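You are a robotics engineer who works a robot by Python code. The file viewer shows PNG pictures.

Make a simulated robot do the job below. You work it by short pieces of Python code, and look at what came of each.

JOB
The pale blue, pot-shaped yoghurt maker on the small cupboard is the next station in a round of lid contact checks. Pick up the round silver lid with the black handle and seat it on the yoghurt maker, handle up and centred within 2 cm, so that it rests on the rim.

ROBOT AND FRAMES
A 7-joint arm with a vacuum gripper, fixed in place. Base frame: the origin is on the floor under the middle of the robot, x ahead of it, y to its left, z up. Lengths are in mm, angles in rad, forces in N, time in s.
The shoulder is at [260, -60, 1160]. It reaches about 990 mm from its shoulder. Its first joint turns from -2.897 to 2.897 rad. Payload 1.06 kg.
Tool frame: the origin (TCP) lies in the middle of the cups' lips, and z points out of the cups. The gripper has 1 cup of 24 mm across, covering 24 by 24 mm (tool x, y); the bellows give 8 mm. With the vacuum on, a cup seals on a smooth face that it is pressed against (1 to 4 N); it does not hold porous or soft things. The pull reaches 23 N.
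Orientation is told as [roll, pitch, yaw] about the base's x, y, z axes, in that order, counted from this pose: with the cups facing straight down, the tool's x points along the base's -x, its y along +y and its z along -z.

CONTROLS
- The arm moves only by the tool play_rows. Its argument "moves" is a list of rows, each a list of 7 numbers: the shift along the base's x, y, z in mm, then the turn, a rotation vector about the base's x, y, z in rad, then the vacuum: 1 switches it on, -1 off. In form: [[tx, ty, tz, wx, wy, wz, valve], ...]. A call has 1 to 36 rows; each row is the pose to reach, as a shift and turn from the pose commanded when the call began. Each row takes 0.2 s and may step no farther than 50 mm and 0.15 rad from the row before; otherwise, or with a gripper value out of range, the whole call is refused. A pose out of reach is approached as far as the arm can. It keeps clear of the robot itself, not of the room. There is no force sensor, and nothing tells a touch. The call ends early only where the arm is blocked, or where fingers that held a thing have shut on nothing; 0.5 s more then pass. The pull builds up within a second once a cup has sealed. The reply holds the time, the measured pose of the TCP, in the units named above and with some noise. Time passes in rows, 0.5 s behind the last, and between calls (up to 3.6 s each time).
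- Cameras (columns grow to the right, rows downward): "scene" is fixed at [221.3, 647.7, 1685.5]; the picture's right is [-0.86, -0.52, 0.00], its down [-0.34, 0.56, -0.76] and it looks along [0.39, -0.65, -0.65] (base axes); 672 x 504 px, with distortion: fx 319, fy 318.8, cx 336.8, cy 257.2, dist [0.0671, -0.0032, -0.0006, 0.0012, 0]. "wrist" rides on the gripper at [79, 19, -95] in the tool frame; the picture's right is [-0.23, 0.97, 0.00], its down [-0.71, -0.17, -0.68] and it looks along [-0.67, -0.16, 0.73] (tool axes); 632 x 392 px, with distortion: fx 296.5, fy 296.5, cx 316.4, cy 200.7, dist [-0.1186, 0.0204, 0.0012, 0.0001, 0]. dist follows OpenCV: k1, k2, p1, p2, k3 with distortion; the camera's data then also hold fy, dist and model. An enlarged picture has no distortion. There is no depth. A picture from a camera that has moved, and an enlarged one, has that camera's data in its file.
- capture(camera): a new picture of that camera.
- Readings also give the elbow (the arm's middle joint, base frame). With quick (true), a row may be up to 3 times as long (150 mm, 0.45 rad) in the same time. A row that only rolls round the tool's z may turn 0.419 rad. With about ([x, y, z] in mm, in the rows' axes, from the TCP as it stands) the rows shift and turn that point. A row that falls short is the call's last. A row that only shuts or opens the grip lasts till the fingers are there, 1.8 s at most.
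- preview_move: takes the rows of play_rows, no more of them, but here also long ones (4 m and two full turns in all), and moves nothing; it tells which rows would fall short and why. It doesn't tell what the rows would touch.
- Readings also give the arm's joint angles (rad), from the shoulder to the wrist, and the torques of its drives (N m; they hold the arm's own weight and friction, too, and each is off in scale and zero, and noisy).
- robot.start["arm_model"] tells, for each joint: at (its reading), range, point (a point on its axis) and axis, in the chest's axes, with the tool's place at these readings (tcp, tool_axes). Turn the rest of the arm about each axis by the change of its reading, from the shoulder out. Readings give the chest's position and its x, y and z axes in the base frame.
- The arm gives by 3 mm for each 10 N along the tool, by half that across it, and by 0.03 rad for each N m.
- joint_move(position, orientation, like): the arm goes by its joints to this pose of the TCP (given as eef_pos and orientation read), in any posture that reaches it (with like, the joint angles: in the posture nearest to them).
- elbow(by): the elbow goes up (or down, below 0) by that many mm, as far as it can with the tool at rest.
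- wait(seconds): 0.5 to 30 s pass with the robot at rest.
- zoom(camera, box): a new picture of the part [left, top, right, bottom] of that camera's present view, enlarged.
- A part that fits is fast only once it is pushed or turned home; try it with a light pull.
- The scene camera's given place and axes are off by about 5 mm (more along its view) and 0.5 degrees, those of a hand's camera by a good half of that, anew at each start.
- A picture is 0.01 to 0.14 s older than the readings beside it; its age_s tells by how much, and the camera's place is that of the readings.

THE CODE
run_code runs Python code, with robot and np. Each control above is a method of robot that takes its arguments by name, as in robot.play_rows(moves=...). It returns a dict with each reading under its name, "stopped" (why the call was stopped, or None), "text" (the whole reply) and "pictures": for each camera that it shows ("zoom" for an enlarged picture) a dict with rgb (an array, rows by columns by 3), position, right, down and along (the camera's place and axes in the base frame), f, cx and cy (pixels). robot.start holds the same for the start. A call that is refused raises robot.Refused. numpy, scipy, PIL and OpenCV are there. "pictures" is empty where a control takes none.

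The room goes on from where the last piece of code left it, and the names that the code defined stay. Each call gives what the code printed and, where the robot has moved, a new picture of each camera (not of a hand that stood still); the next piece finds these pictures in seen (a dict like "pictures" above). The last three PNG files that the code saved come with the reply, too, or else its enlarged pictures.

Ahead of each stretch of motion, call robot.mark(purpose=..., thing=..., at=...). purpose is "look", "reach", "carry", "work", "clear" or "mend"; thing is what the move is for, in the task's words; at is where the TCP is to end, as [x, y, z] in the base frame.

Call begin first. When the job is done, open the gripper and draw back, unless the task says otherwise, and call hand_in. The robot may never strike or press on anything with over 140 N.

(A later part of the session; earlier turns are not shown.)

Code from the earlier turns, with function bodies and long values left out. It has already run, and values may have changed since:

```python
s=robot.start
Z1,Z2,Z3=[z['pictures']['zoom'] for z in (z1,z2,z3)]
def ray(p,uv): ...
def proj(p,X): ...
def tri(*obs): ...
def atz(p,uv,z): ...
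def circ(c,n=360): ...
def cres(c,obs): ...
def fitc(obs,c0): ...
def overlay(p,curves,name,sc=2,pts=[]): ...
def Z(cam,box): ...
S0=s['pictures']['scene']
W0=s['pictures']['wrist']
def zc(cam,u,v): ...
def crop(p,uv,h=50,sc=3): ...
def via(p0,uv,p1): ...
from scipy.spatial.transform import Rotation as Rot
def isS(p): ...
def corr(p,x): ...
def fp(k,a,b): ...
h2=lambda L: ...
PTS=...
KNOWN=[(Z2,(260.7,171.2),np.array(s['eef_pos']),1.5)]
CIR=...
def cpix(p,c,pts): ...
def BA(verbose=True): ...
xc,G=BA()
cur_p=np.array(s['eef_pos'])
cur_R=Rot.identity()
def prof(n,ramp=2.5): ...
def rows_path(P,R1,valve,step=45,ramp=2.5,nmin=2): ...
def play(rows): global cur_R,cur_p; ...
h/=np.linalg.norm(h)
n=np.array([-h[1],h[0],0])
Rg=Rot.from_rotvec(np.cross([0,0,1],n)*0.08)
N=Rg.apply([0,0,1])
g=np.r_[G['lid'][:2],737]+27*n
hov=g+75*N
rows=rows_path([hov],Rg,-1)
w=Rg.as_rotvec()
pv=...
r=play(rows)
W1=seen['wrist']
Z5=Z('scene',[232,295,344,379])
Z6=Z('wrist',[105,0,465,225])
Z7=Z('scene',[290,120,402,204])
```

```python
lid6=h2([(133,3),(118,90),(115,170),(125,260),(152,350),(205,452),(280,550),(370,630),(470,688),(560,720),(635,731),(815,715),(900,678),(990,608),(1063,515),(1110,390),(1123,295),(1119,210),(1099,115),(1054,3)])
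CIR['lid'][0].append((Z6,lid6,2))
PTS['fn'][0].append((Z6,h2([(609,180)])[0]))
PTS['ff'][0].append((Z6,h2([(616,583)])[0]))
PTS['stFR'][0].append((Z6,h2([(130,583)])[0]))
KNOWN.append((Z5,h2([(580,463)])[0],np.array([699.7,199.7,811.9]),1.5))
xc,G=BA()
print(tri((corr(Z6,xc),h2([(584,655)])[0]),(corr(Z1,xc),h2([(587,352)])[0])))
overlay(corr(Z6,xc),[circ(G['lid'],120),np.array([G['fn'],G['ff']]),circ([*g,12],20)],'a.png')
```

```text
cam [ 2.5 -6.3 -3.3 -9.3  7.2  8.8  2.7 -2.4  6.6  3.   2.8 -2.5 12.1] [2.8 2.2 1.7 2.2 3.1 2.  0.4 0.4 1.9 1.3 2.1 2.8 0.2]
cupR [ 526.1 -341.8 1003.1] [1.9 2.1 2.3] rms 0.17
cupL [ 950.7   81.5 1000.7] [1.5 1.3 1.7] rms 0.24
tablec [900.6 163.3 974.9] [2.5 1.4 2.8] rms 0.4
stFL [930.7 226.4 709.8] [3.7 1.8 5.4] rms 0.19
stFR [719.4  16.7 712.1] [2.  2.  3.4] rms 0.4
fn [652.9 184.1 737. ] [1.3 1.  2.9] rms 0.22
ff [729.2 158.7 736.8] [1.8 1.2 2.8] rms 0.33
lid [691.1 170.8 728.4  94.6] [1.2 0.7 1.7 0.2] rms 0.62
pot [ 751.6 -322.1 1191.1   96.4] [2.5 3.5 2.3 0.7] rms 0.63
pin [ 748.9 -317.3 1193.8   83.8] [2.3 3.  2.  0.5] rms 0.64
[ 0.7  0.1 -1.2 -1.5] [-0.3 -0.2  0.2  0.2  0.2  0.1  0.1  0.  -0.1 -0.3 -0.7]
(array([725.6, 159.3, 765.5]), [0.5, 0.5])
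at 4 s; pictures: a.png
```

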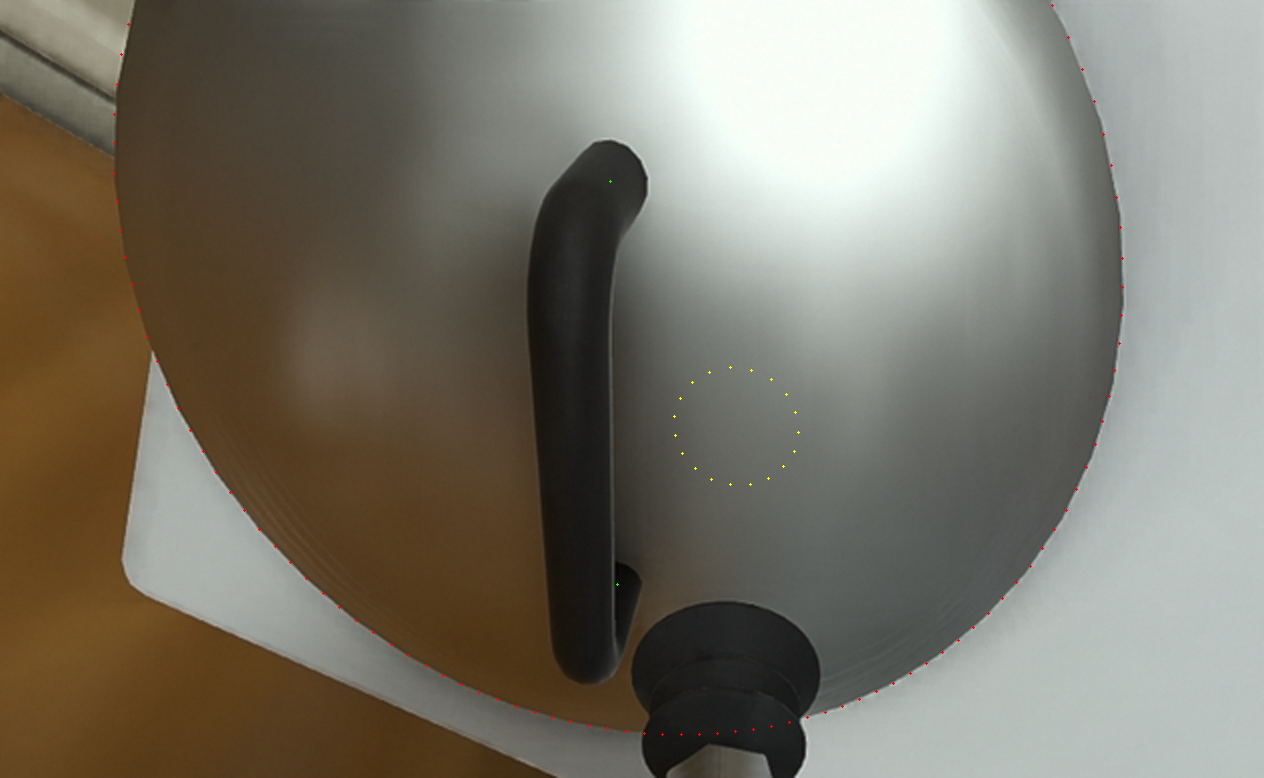

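```python
Rg=Rot.from_rotvec(np.cross([0,0,1],n)*0.065);N=Rg.apply([0,0,1])
g=np.r_[G['lid'][:2],738.1]+24*n+[0.5,0,0]
tgt=g-4*N
robot.mark(purpose='reach',thing='round silver lid',at=[float(a) for a in tgt])
w=(Rg*cur_R.inv()).as_rotvec();d=tgt-cur_p
rows=[[*map(float,d*f),*map(float,w*f),v] for f,v in [(.15,-1),(.45,-1),(.72,-1),(.88,-1),(.96,-1),(1,1)]]
r=play(rows);Rgrip=r
```

```text
t: 5.8
eef_pos: [696.7, 191.9, 735.0]
orientation: [-0.064, 0.019, -0.003]
joint angles: [-0.661, 1.164, 0.014, 1.813, -0.236, 0.223, 0.899]
joint torques: [-0.07, -19.51, 1.74, -0.35, 0.13, -0.13, 0.02]
elbow: [574.3, 184.8, 1288.1]
joints allow a turn about the tool's z of: [3.142, -4.712]
chest position: [261.3, -0.7, 1159.7]
chest axes: [[1.0, 0.0, -0.0008], [0.0, 1.0, -0.0002], [0.0008, 0.0002, 1.0]]
cmd [699.  193.3 734.1] [-0.062  0.02  -0.001] None
at 6 s; pictures: scene, wrist
```

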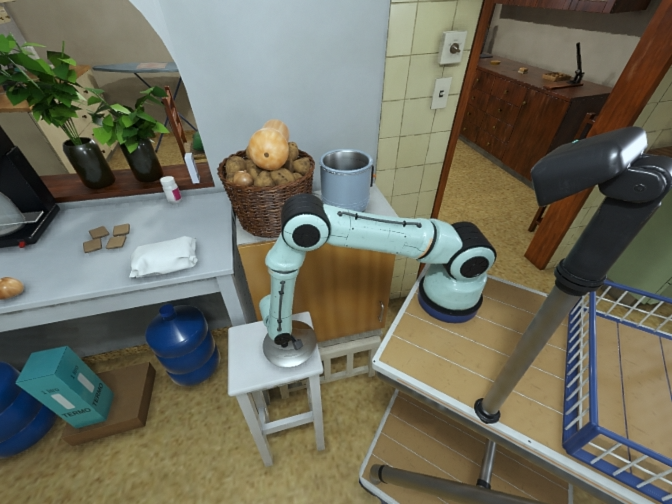

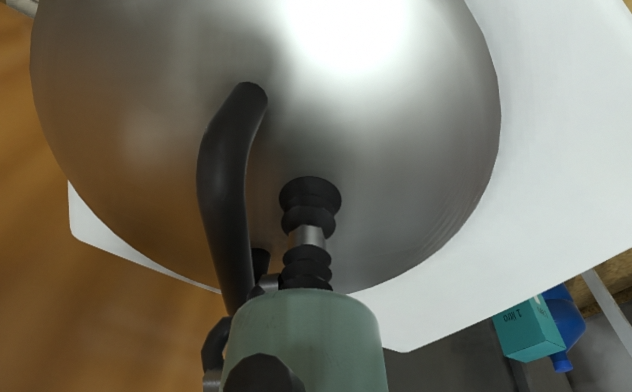

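```python
c=robot.capture(camera='wrist');print(c['text']);W2=c['pictures']['wrist']
Z8=Z('scene',[232,295,344,379]);Z9=Z('wrist',[190,160,400,340])
overlay(corr(W2,xc),[circ(G['lid'],120),np.array([G['fn'],G['ff']])],'a.png')
overlay(corr(Z8,xc),[circ(G['lid'],120),np.array([r['eef_pos']])],'b.png')
overlay(Z9,[],'c.png')
```

```text
taken
at 6 s; pictures: a.png, b.png, c.png
```

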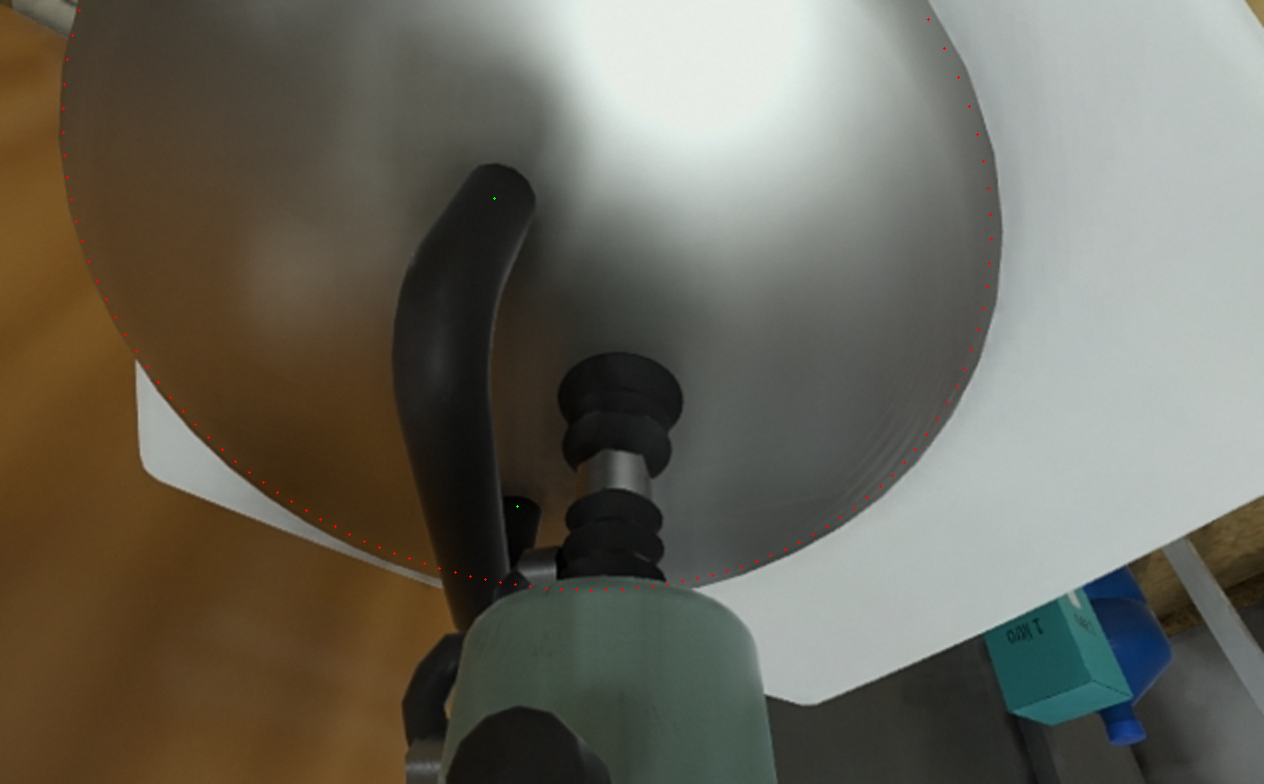

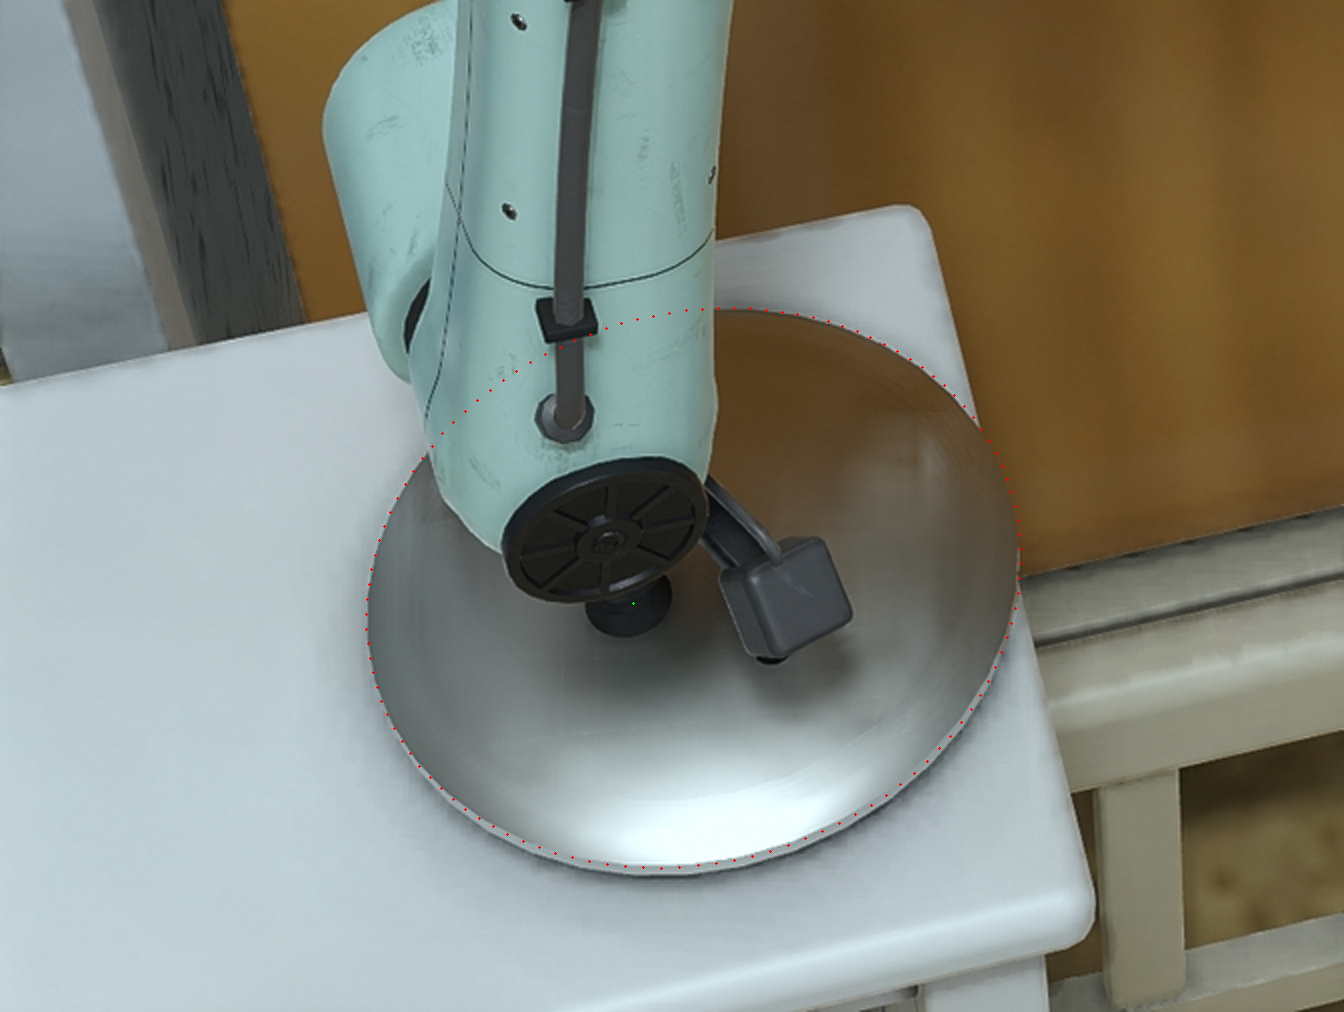

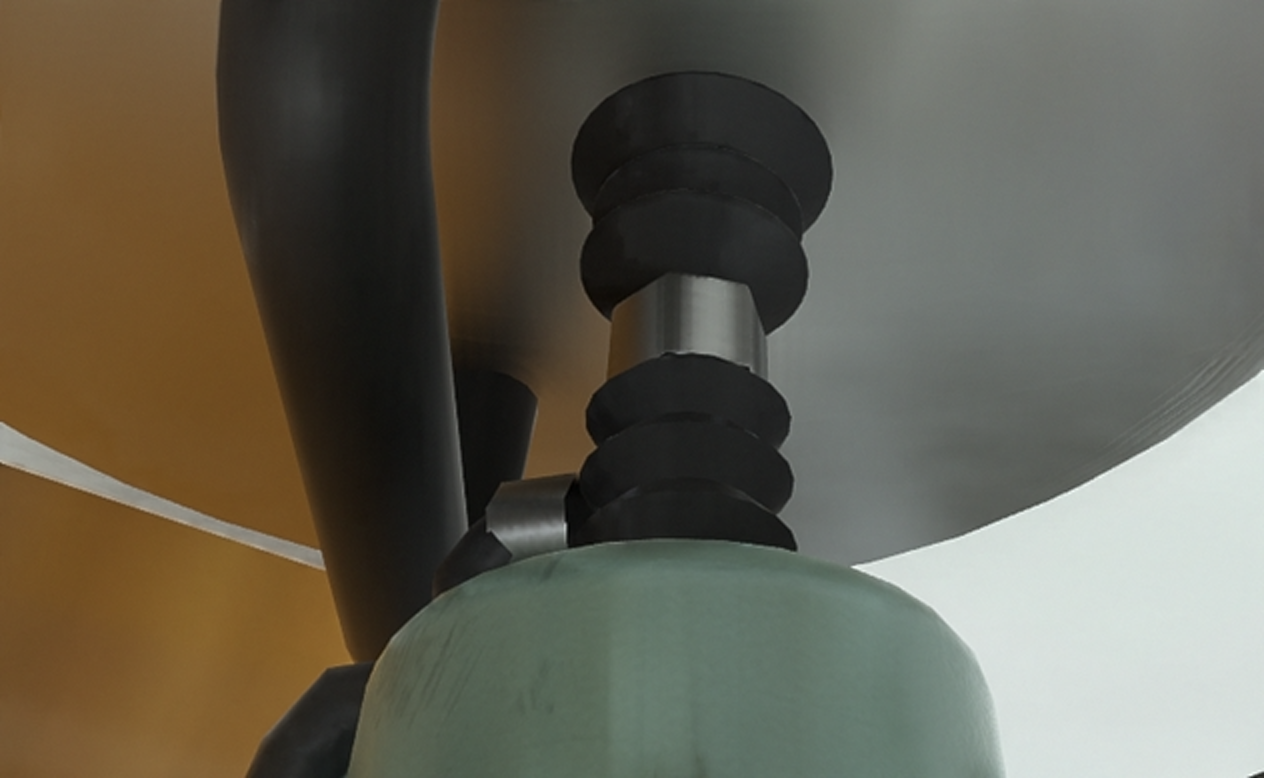

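```python
tgt=cur_p+[-3,0,80]
robot.mark(purpose='carry',thing='round silver lid',at=[float(a) for a in tgt])
d=tgt-cur_p
r=play([[*map(float,d*f),0,0,0,1] for f in (.06,.22,.52,.82,1)]);Rlift=r
```

```text
t: 7.8
eef_pos: [695.2, 193.1, 814.2]
orientation: [-0.062, 0.02, -0.001]
joint angles: [-0.651, 0.983, 0.03, 1.911, -0.209, 0.309, 0.873]
joint torques: [0.27, -21.17, 0.64, -0.62, 0.11, -0.14, -0.02]
elbow: [550.2, 162.6, 1359.5]
joints allow a turn about the tool's z of: [3.142, -4.712]
chest position: [261.3, -0.7, 1159.7]
chest axes: [[1.0, 0.0, -0.0009], [0.0, 1.0, -0.0003], [0.0009, 0.0003, 1.0]]
cmd [696.  193.3 814.1] [-0.062  0.02  -0.001] None
at 8 s; pictures: scene, wrist
```

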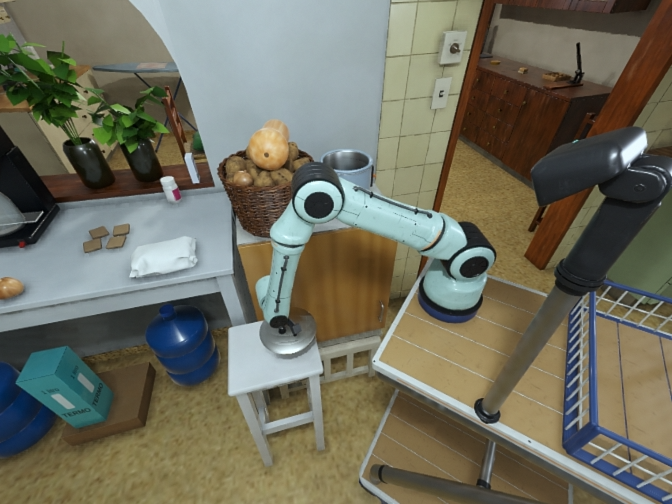

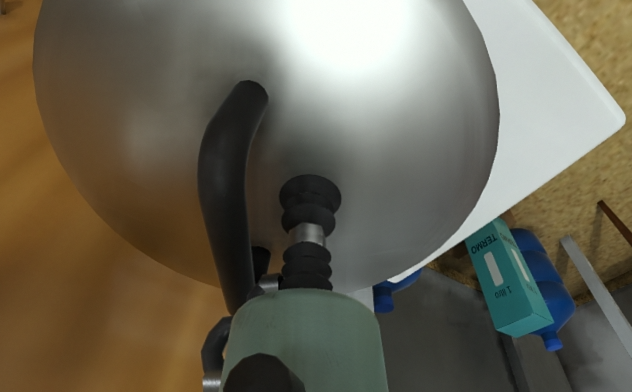

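```python
Sc,Wc=corr(S0,xc),corr(W0,xc)
cb,rr=fitc([(Sc,[(218,170),(315,163),(265,191),(238,188),(297,183),(303,151)]),(Wc,[(180,288),(200,260),(250,248),(340,268),(371,302)])],[920,-150,1200,150]);print('basket',cb,rr)
print('wall base',atz(corr(Z2,xc),(473,270),1002),atz(corr(Z2,xc),(130,314),1002))
pc=np.array([750.3,-319.7,1193])
off=np.array([697.8,192.6,735])-G['lid'][:3];print('tcp-lid',off)
above=pc+off+[0,0,65]
from scipy.interpolate import BSpline
C=np.array([cur_p,cur_p+[-10,-5,170],[640,100,1190],[610,-90,1300],[680,-235,1295],above])
k=3;t=np.r_[[0]*k,np.linspace(0,1,len(C)-k+1),[1]*k]
P=BSpline(t,C,k)(np.linspace(0,1,200))[1:]
rows=rows_path(P,cur_R,1,step=42,ramp=4)
nf=np.array([-(G['cupL']-G['cupR'])[1],(G['cupL']-G['cupR'])[0]]);nf/=np.linalg.norm(nf)
for q in rows:
    L=cur_p+q[:3]-off
    print(L.round(),'basket gap',round(np.linalg.norm(L[:2]-cb[:2])-cb[3]-95),'cupboard gap',round((L[:2]-G['cupR'][:2])@nf-115),'pot gap',round(np.linalg.norm(L[:2]-pc[:2])-195))
print(robot.preview_move(moves=rows)['text'])
Z10=Z('scene',[232,290,344,374])
```

```text
basket [ 940.5 -114.5 1207.4  161.6] [-2.5  0.2  6.   1.  -0.6  4.1 -3.7 -0.4 -0.1 -5.8  1.9]
wall base [ 727.9449169  -542.17548974 1002.        ] [ 921.82957057 -350.14916224 1002.        ]
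tcp-lid [ 6.72693857 21.80899828  6.58041016]
[689. 171. 813.] basket gap 124 cupboard gap 133 pot gap 300
[688. 171. 828.] basket gap 124 cupboard gap 134 pot gap 299
[686. 169. 853.] basket gap 124 cupboard gap 134 pot gap 298
[683. 166. 887.] basket gap 124 cupboard gap 134 pot gap 295
[679. 160. 927.] basket gap 123 cupboard gap 132 pot gap 290
[674. 152. 966.] basket gap 120 cupboard gap 130 pot gap 283
[ 669.  142. 1004.] basket gap 117 cupboard gap 127 pot gap 274
[ 663.  129. 1042.] basket gap 113 cupboard gap 122 pot gap 262
[ 656.  113. 1078.] basket gap 108 cupboard gap 116 pot gap 248
[ 648.   94. 1113.] basket gap 102 cupboard gap 107 pot gap 231
[ 641.   72. 1146.] basket gap 96 cupboard gap 97 pot gap 212
[ 634.   47. 1176.] basket gap 90 cupboard gap 84 pot gap 190
[ 627.   19. 1204.] basket gap 84 cupboard gap 69 pot gap 165
[ 623.  -13. 1228.] basket gap 77 cupboard gap 50 pot gap 137
[ 620.  -47. 1248.] basket gap 71 cupboard gap 27 pot gap 107
[ 621.  -84. 1264.] basket gap 64 cupboard gap 0 pot gap 73
[ 627. -122. 1275.] basket gap 57 cupboard gap -31 pot gap 38
[ 637. -161. 1282.] basket gap 50 cupboard gap -65 pot gap 0
[ 652. -198. 1284.] basket gap 44 cupboard gap -102 pot gap -38
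[ 672. -233. 1283.] basket gap 37 cupboard gap -141 pot gap -78
[ 695. -265. 1277.] basket gap 31 cupboard gap -180 pot gap -117
[ 718. -290. 1270.] basket gap 27 cupboard gap -214 pot gap -151
[ 736. -307. 1264.] basket gap 25 cupboard gap -238 pot gap -176
[ 747. -317. 1259.] basket gap 24 cupboard gap -253 pot gap -190
[ 750. -320. 1258.] basket gap 23 cupboard gap -258 pot gap -195
every row is in reach
at 8 s; pictures: scene, wrist, 038_zoom.png
```

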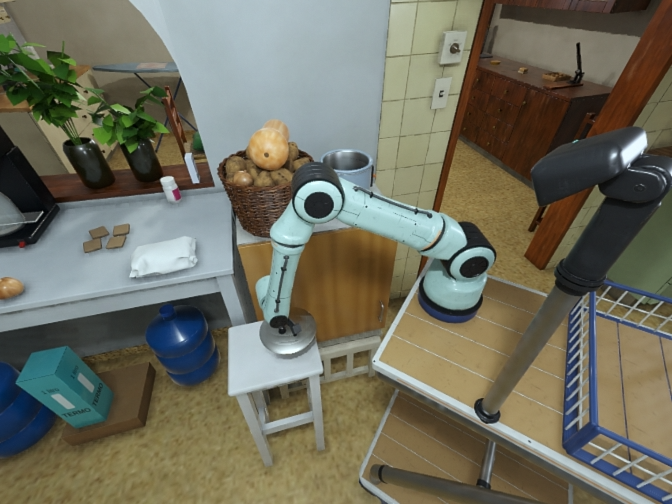

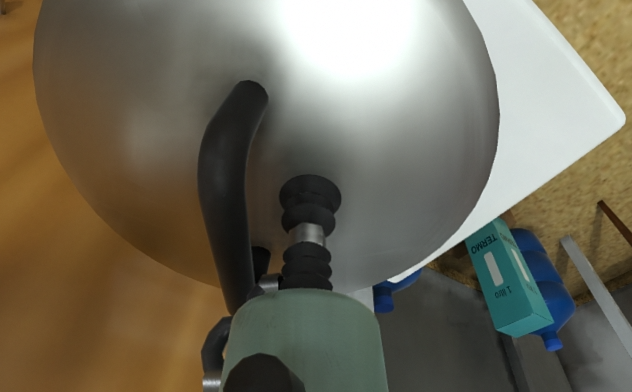

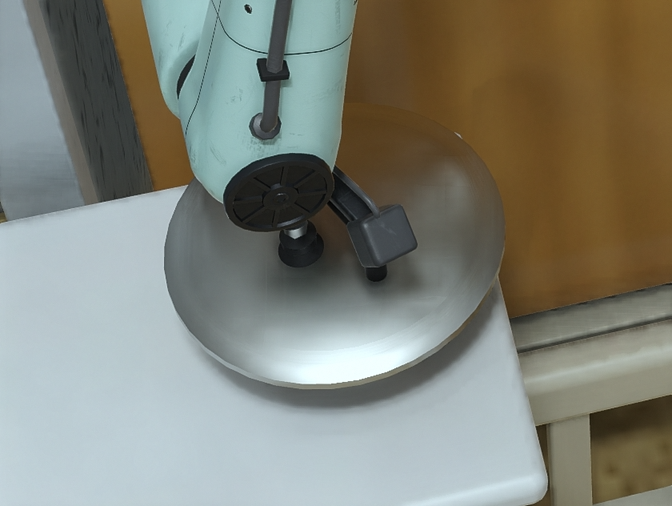

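```python
def spl(C):
    C=np.array(C,float);k=min(3,len(C)-1);t=np.r_[[0]*k,np.linspace(0,1,len(C)-k+1),[1]*k]
    return BSpline(t,C,k)(np.linspace(0,1,200))[1:]
mid=np.array([635,-135,1262])+off
rows=rows_path(spl([cur_p,cur_p+[-10,-5,170],[640,110,1170],[615,-30,1268],mid]),cur_R,1,step=44,ramp=3)
robot.mark(purpose='carry',thing='round silver lid',at=[float(a) for a in mid])
r=play(rows);Rmid=r
```

```text
t: 11.8
eef_pos: [642.4, -113.4, 1269.7]
orientation: [-0.063, 0.017, -0.004]
joint angles: [-0.187, -0.033, -0.113, 2.016, -0.072, 1.182, 0.103]
joint torques: [0.34, -3.18, -0.48, -1.12, 0.43, -0.13, -0.03]
elbow: [288.1, -59.3, 1573.8]
joints allow a turn about the tool's z of: [2.793, -2.967]
chest position: [261.1, -1.1, 1159.7]
chest axes: [[1.0, -0.0001, -0.0007], [0.0001, 1.0, 0.0001], [0.0007, -0.0001, 1.0]]
cmd [ 641.7 -113.2 1268.6] [-0.062  0.02  -0.001] None
at 12 s; pictures: scene, wrist
```

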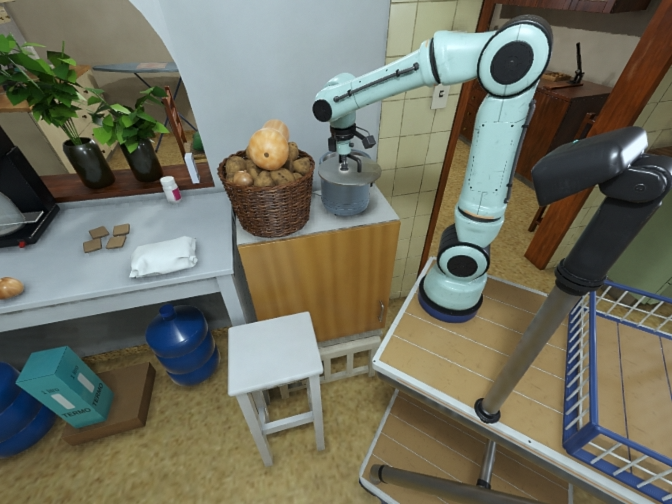

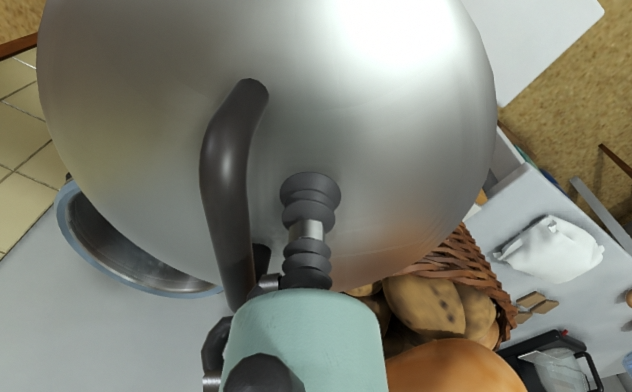

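```python
W3=seen['wrist']
Z11=Z('wrist',[40,165,240,310]);Z12=Z('scene',[292,125,404,209])
Lp=np.r_[np.array(r['eef_pos'])-off,94.6]
overlay(corr(Z11,xc),[circ(G['pot'],90),circ(G['pin'],90)],'a.png')
overlay(corr(Z12,xc),[circ(Lp,90),np.array([r['eef_pos']])],'b.png')
overlay(corr(W3,xc),[circ(Lp,120)],'c.png')
```

```text
at 12 s; pictures: a.png, b.png, c.png
```

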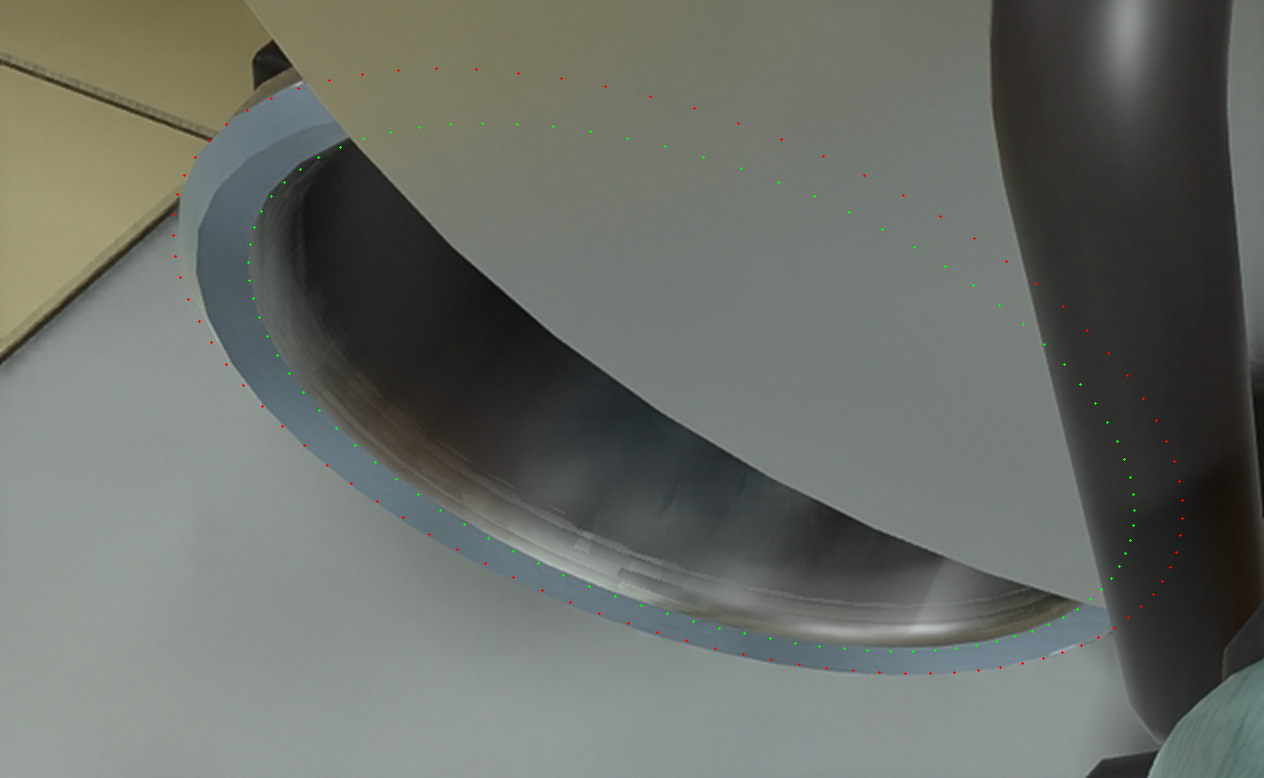

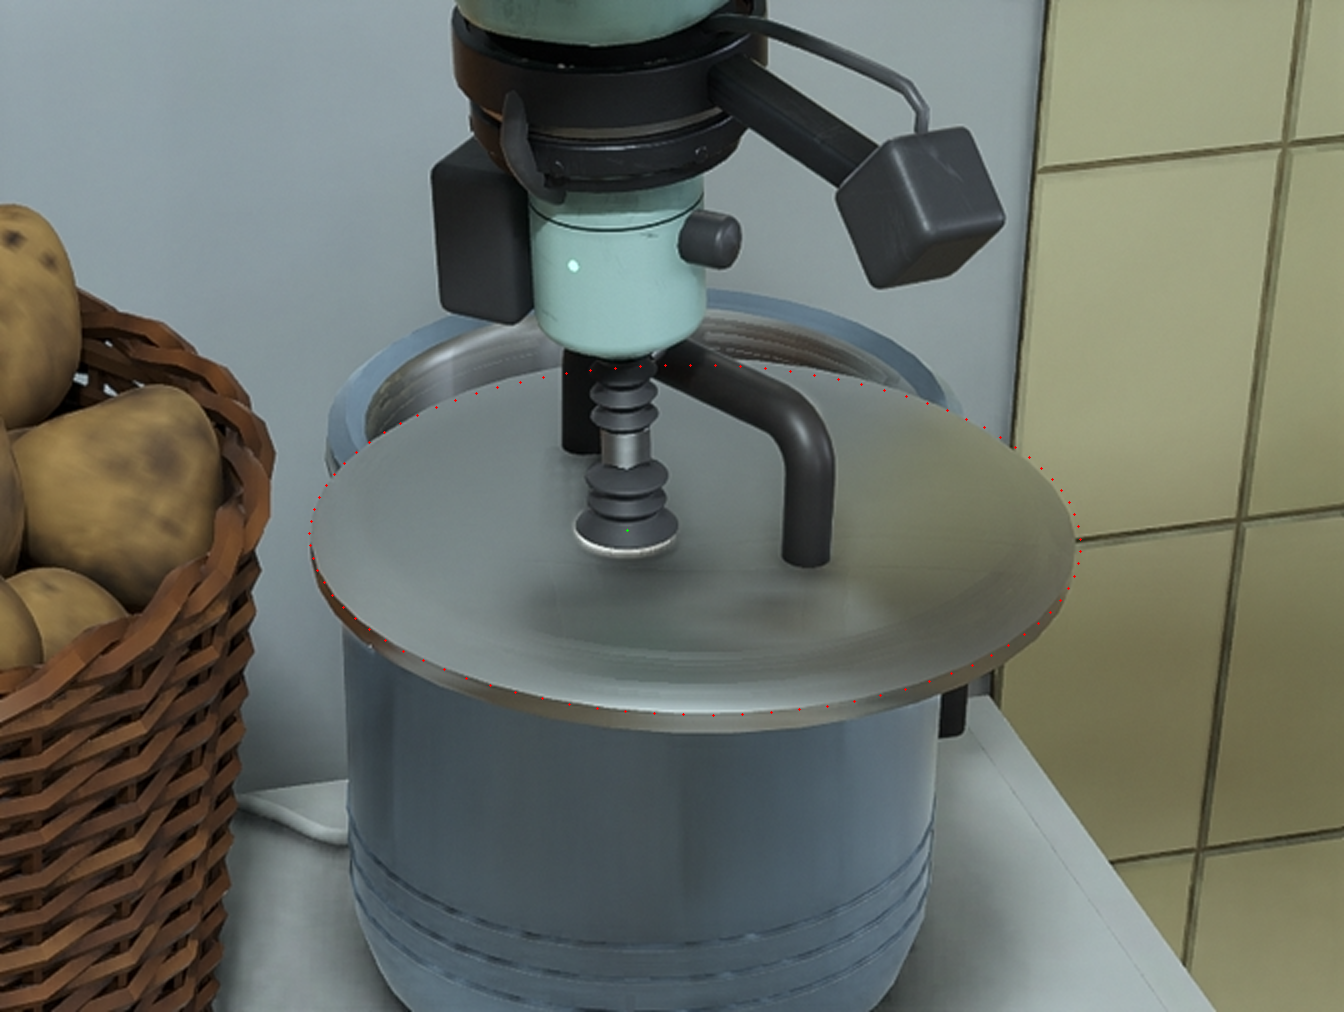

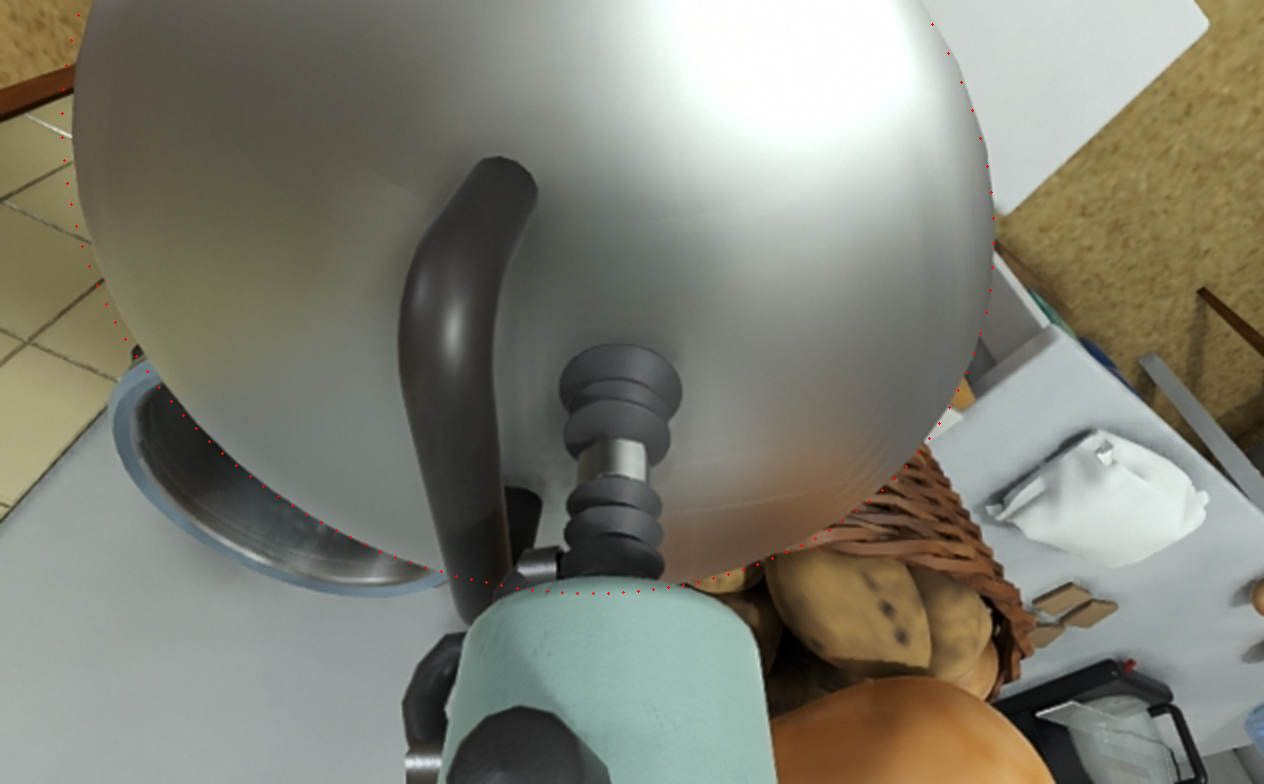

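```python
CIR['pin'][0].append((Z11,h2([(345,139),(300,160),(262,203),(248,260),(258,320),(298,388),(370,452),(460,516),(560,571),(660,607),(780,637),(900,646),(1000,636),(1070,610)]),2))
CIR['pot'][0].append((Z11,h2([(295,86),(240,116),(195,165),(179,230),(195,298),(240,376),(320,459),(430,535),(560,599),(700,647),(880,675),(1000,668),(1100,637)]),3))
CIR['held']=([(Z12,h2([(311,535),(330,478),(390,430),(470,393),(555,372),(790,371),(880,388),(960,416),(1035,468),(1075,540),(1055,600),(990,657),(880,697),(720,715),(560,702),(430,664),(340,602)]),2),
 (W3,h2([(92,3),(75,80),(74,170),(95,260),(140,350),(220,445),(320,519),(420,562),(700,580),(780,552),(870,492),(950,400),(990,290),(992,190),(965,80),(925,4)]),2)],Lp)
KNOWN.append((Z12,h2([(627,529)])[0],np.array([642.1,-113.3,1269.2]),1.5))
xc,G=BA()
print(np.array(r['eef_pos'])-G['held'][:3])
```

```text
cam [  0.4  -6.8  -2.9 -10.2   9.4  10.1   2.8  -2.1   6.2   4.3   2.2  -0.4  12.1] [1.9 1.8 1.2 1.7 2.  0.9 0.3 0.3 1.2 0.9 1.1 1.5 0.2]
cupR [ 524.8 -341.2 1002.9] [1.1 2.1 2.1] rms 0.34
cupL [ 949.8   81.3 1000.9] [1.3 0.8 1.4] rms 0.09
tablec [899.9 163.2 975.3] [2.3 1.1 2.6] rms 0.44
stFL [929.5 226.4 710.9] [3.4 1.6 5.1] rms 0.18
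stFR [718.4  17.3 712.6] [1.7 1.9 3.2] rms 0.41
fn [652.4 184.6 738.1] [1.  0.9 2.6] rms 0.2
ff [728.3 159.2 737.8] [1.5 1.1 2.5] rms 0.33
lid [690.5 171.2 729.   94.5] [0.8 0.6 1.1 0.2] rms 0.61
pot [ 750.5 -321.5 1191.    96.2] [1.8 2.8 1.7 0.6] rms 0.61
pin [ 748.  -318.1 1192.9   83.9] [1.6 2.1 1.4 0.4] rms 0.63
held [ 635.1 -134.  1263.    93.9] [0.7 0.5 0.8 0.4] rms 0.45
[ 0.9 -0.4 -1.3 -1.6 -0.3  0.5] [-0.4 -0.2  0.2  0.2  0.2  0.2  0.2  0.  -0.1 -0.3 -0.7]
[ 7.33038825 20.56133464  6.68074052]
at 12 s; pictures: none, as the robot has not moved
```

```python
off=np.array([7.1,20.8,6.6]);pc=np.array([749,-319.5,1193])
seat=pc+off+[0,0,5.5]
hov=seat+[0,0,23]
rows=rows_path(spl([cur_p,[705,-222,1270],[hov[0],hov[1],1268],hov]),cur_R,1,step=40,ramp=3)
robot.mark(purpose='carry',thing='round silver lid',at=[float(a) for a in hov])
r=play(rows)
Z13=Z('scene',[292,125,404,209])
overlay(corr(Z13,xc),[circ(np.r_[np.array(r['eef_pos'])-off,94],90),circ([*pc,96],90)],'b.png')
```

```text
t: 14.3
eef_pos: [755.4, -299.3, 1226.9]
orientation: [-0.063, 0.017, -0.002]
joint angles: [0.119, 0.398, -0.246, 1.58, 0.031, 1.169, -0.356]
joint torques: [0.04, -13.2, -0.22, -1.26, 0.5, -0.04, -0.01]
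elbow: [450.2, -95.9, 1526.7]
joints allow a turn about the tool's z of: [4.014, -2.793]
chest position: [261.2, -1.3, 1159.7]
chest axes: [[1.0, -0.0001, -0.0008], [0.0001, 1.0, 0.0002], [0.0008, -0.0002, 1.0]]
cmd [ 756.1 -298.7 1228.1] [-0.062  0.02  -0.001] None
at 14 s; pictures: scene, wrist, b.png
```

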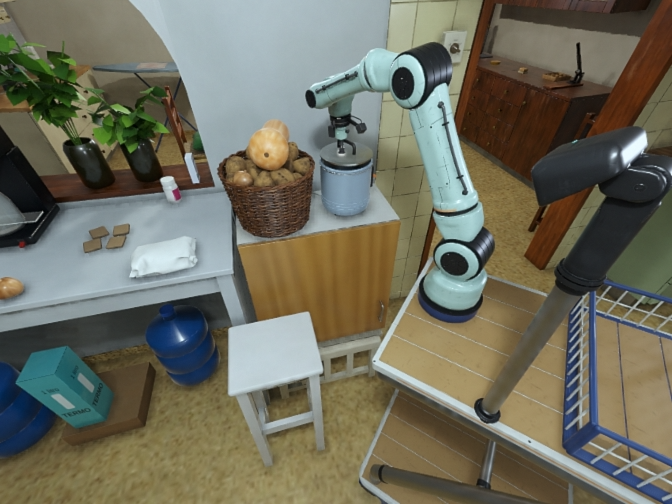

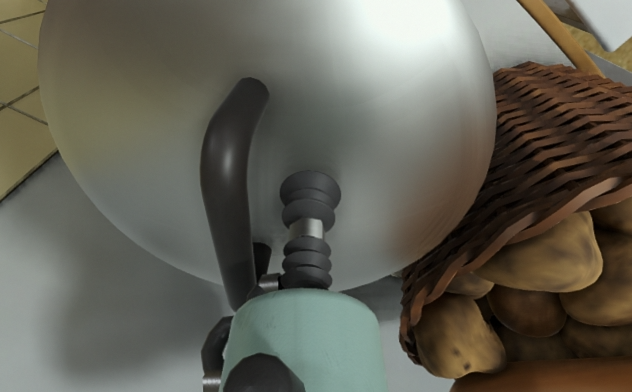

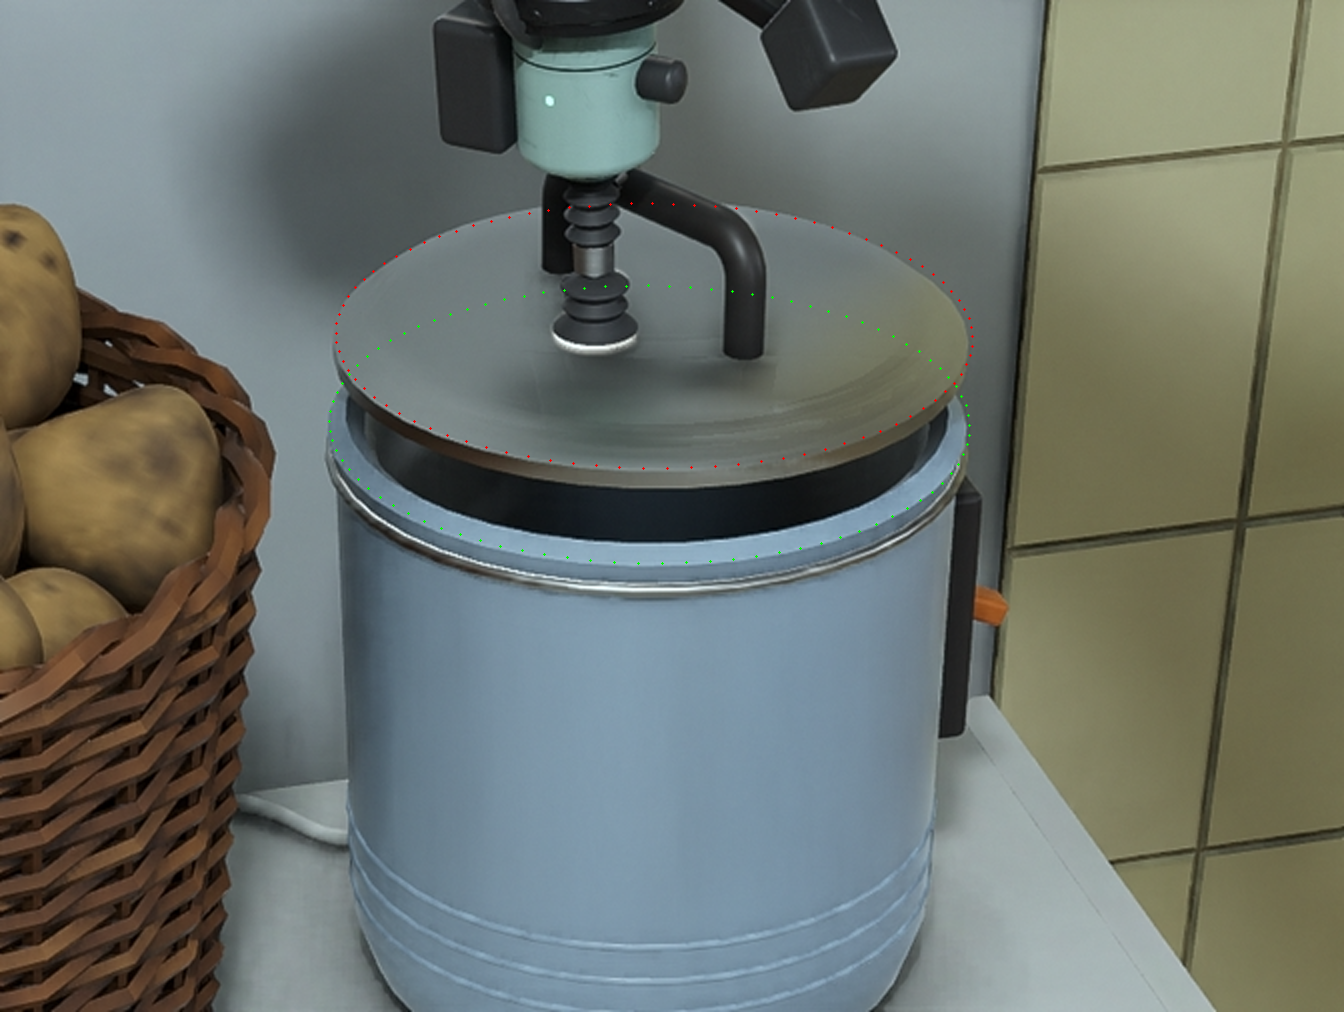

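```python
W4=seen['wrist']
tgt=seat+[0.5,0.5,-1.5]
robot.mark(purpose='carry',thing='round silver lid',at=[float(a) for a in tgt])
d=tgt-cur_p
r=play([[*map(float,d*f),0,0,0,1] for f in (.25,.55,.78,.92,1)])
Z14=Z('scene',[292,125,404,209])
overlay(corr(Z14,xc),[circ([pc[0],pc[1],1198.5,94],90)],'b.png')
```

```text
t: 15.5
eef_pos: [754.6, -298.9, 1205.8]
orientation: [-0.065, 0.02, -0.002]
joint angles: [0.119, 0.415, -0.246, 1.618, 0.035, 1.115, -0.358]
joint torques: [0.19, -8.74, 0.4, 1.17, 0.8, -0.13, 0.02]
elbow: [459.1, -95.3, 1523.0]
joints allow a turn about the tool's z of: [4.014, -2.967]
chest position: [261.0, -1.1, 1159.8]
chest axes: [[1.0, 0.0, -0.0006], [0.0, 1.0, 0.0001], [0.0006, -0.0001, 1.0]]
cmd [ 756.6 -298.2 1203.6] [-0.062  0.02  -0.001] None
at 16 s; pictures: scene, wrist, b.png
```

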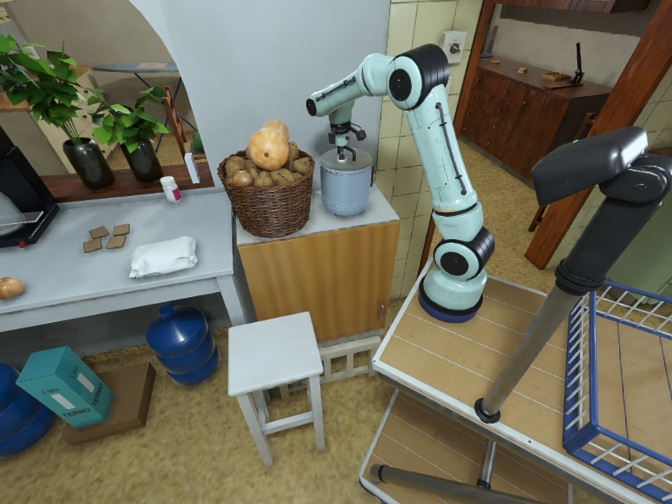

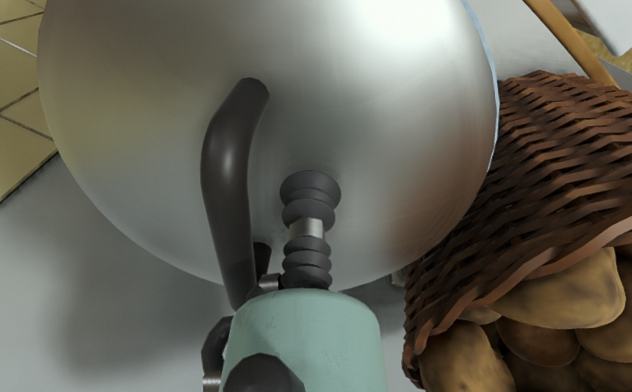

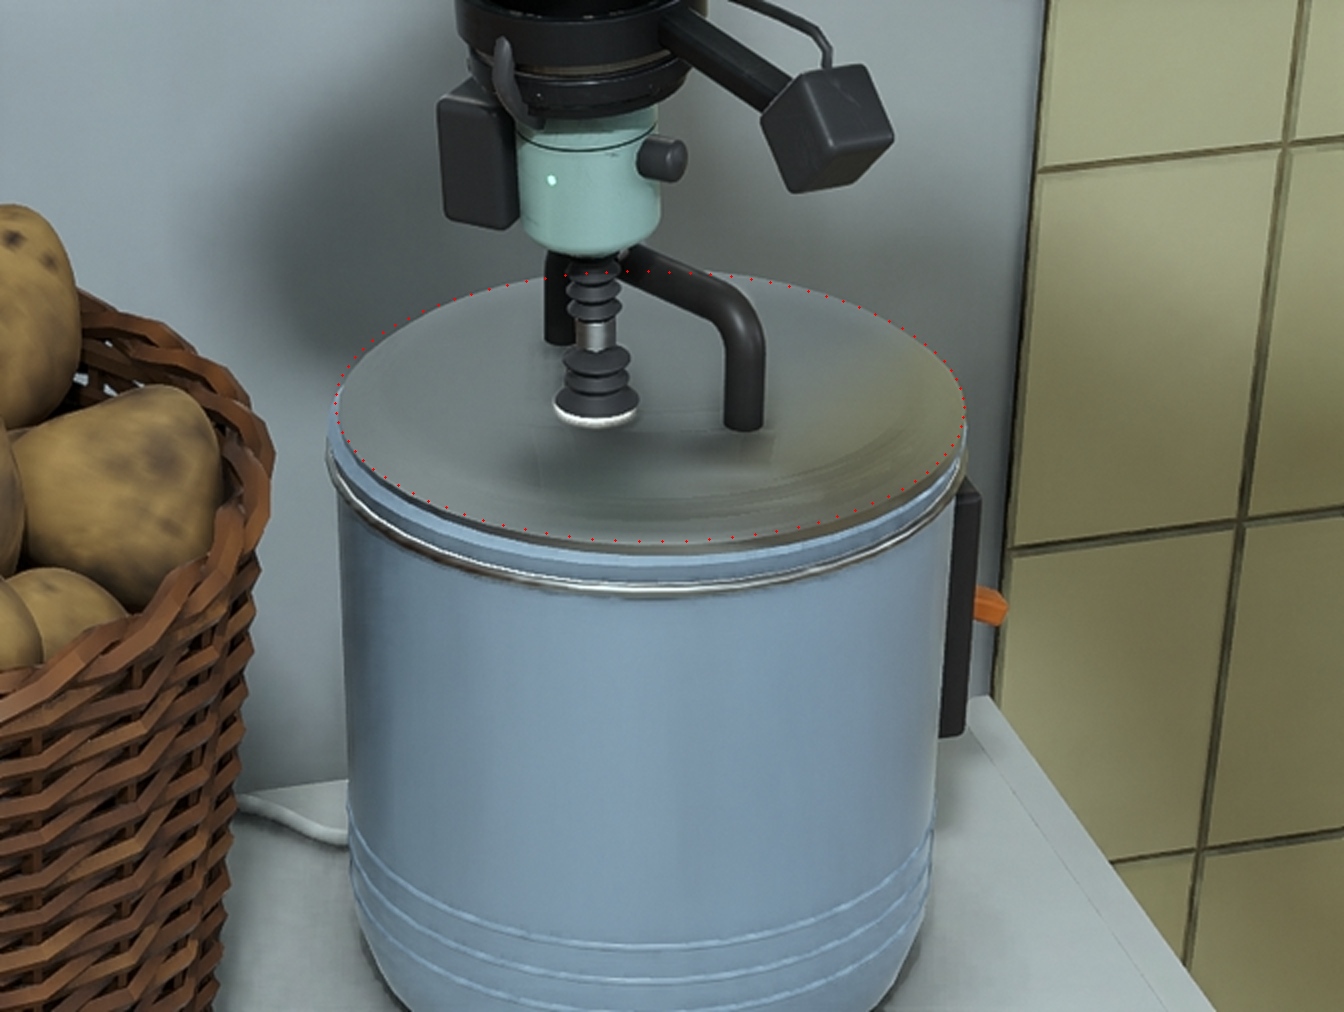

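```python
end=cur_p+[-45,60,135]
robot.mark(purpose='clear',thing='round silver lid',at=[float(a) for a in end])
rows=[[0,0,0,0,0,0,-1],[0,0,1,0,0,0,-1],[0,0,2.5,0,0,0,-1]]+rows_path(spl([cur_p,cur_p+60*N,cur_p+105*N,end]),cur_R,-1,step=42,ramp=2.5)
r=play(rows)
Z15=Z('scene',[292,125,404,209])
overlay(corr(Z15,xc),[circ([pc[0],pc[1],1198.5,94],60)],'b.png')
```

```text
t: 18.4
eef_pos: [709.0, -237.4, 1337.9]
orientation: [-0.065, 0.02, -0.002]
joint angles: [0.019, 0.176, -0.222, 1.58, -0.028, 1.393, -0.23]
joint torques: [0.14, -21.38, -0.88, -11.3, -0.6, -0.03, -0.01]
elbow: [370.0, -70.1, 1563.4]
joints allow a turn about the tool's z of: [3.316, -2.793]
chest position: [261.5, -1.5, 1159.6]
chest axes: [[1.0, 0.0, -0.001], [0.0, 1.0, 0.0004], [0.001, -0.0004, 1.0]]
cmd [ 711.6 -238.2 1338.6] [-0.062  0.02  -0.001] None
at 18 s; pictures: scene, wrist, b.png
```

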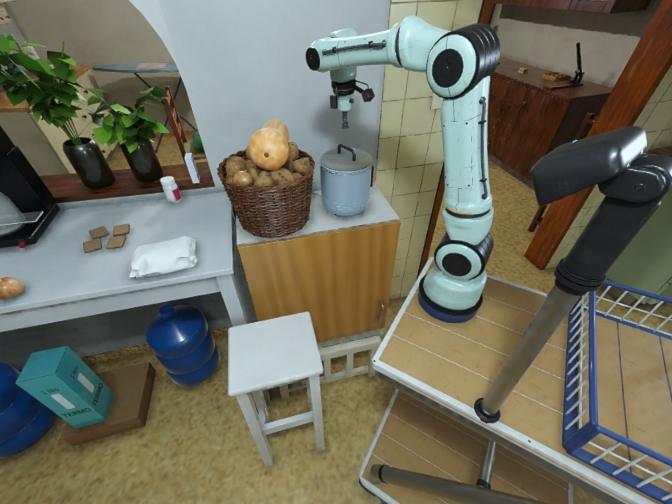

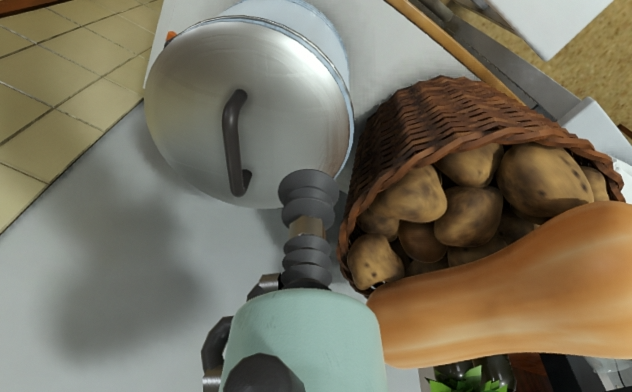

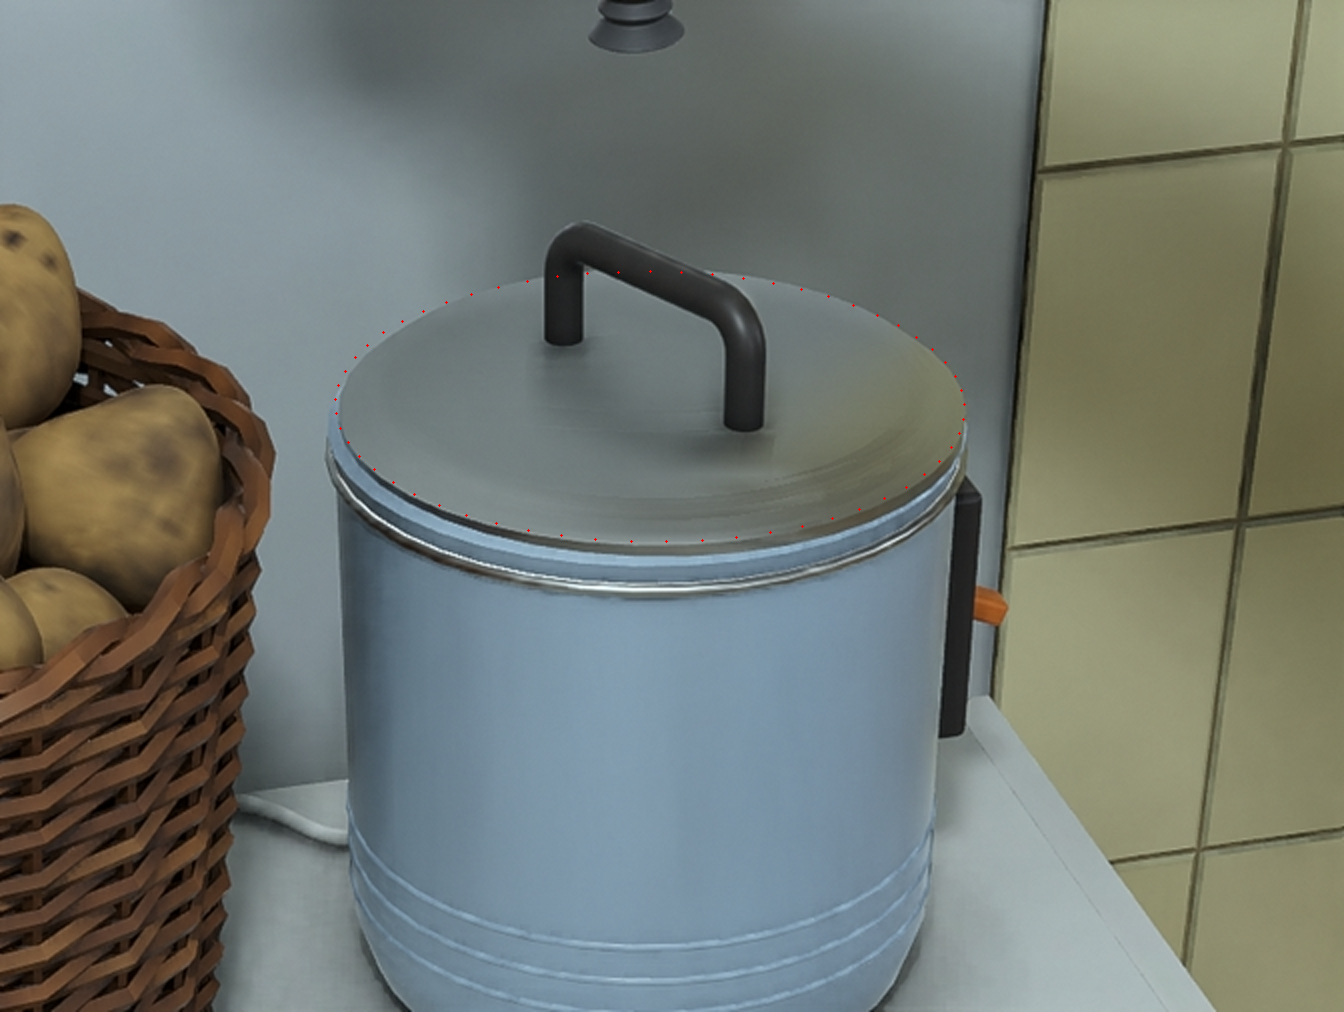

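```python
Z16=Z('wrist',[120,0,380,220])
overlay(corr(Z16,xc),[circ([pc[0],pc[1],1198.5,94],60)],'a.png')
```

```text
at 18 s; pictures: a.png
```

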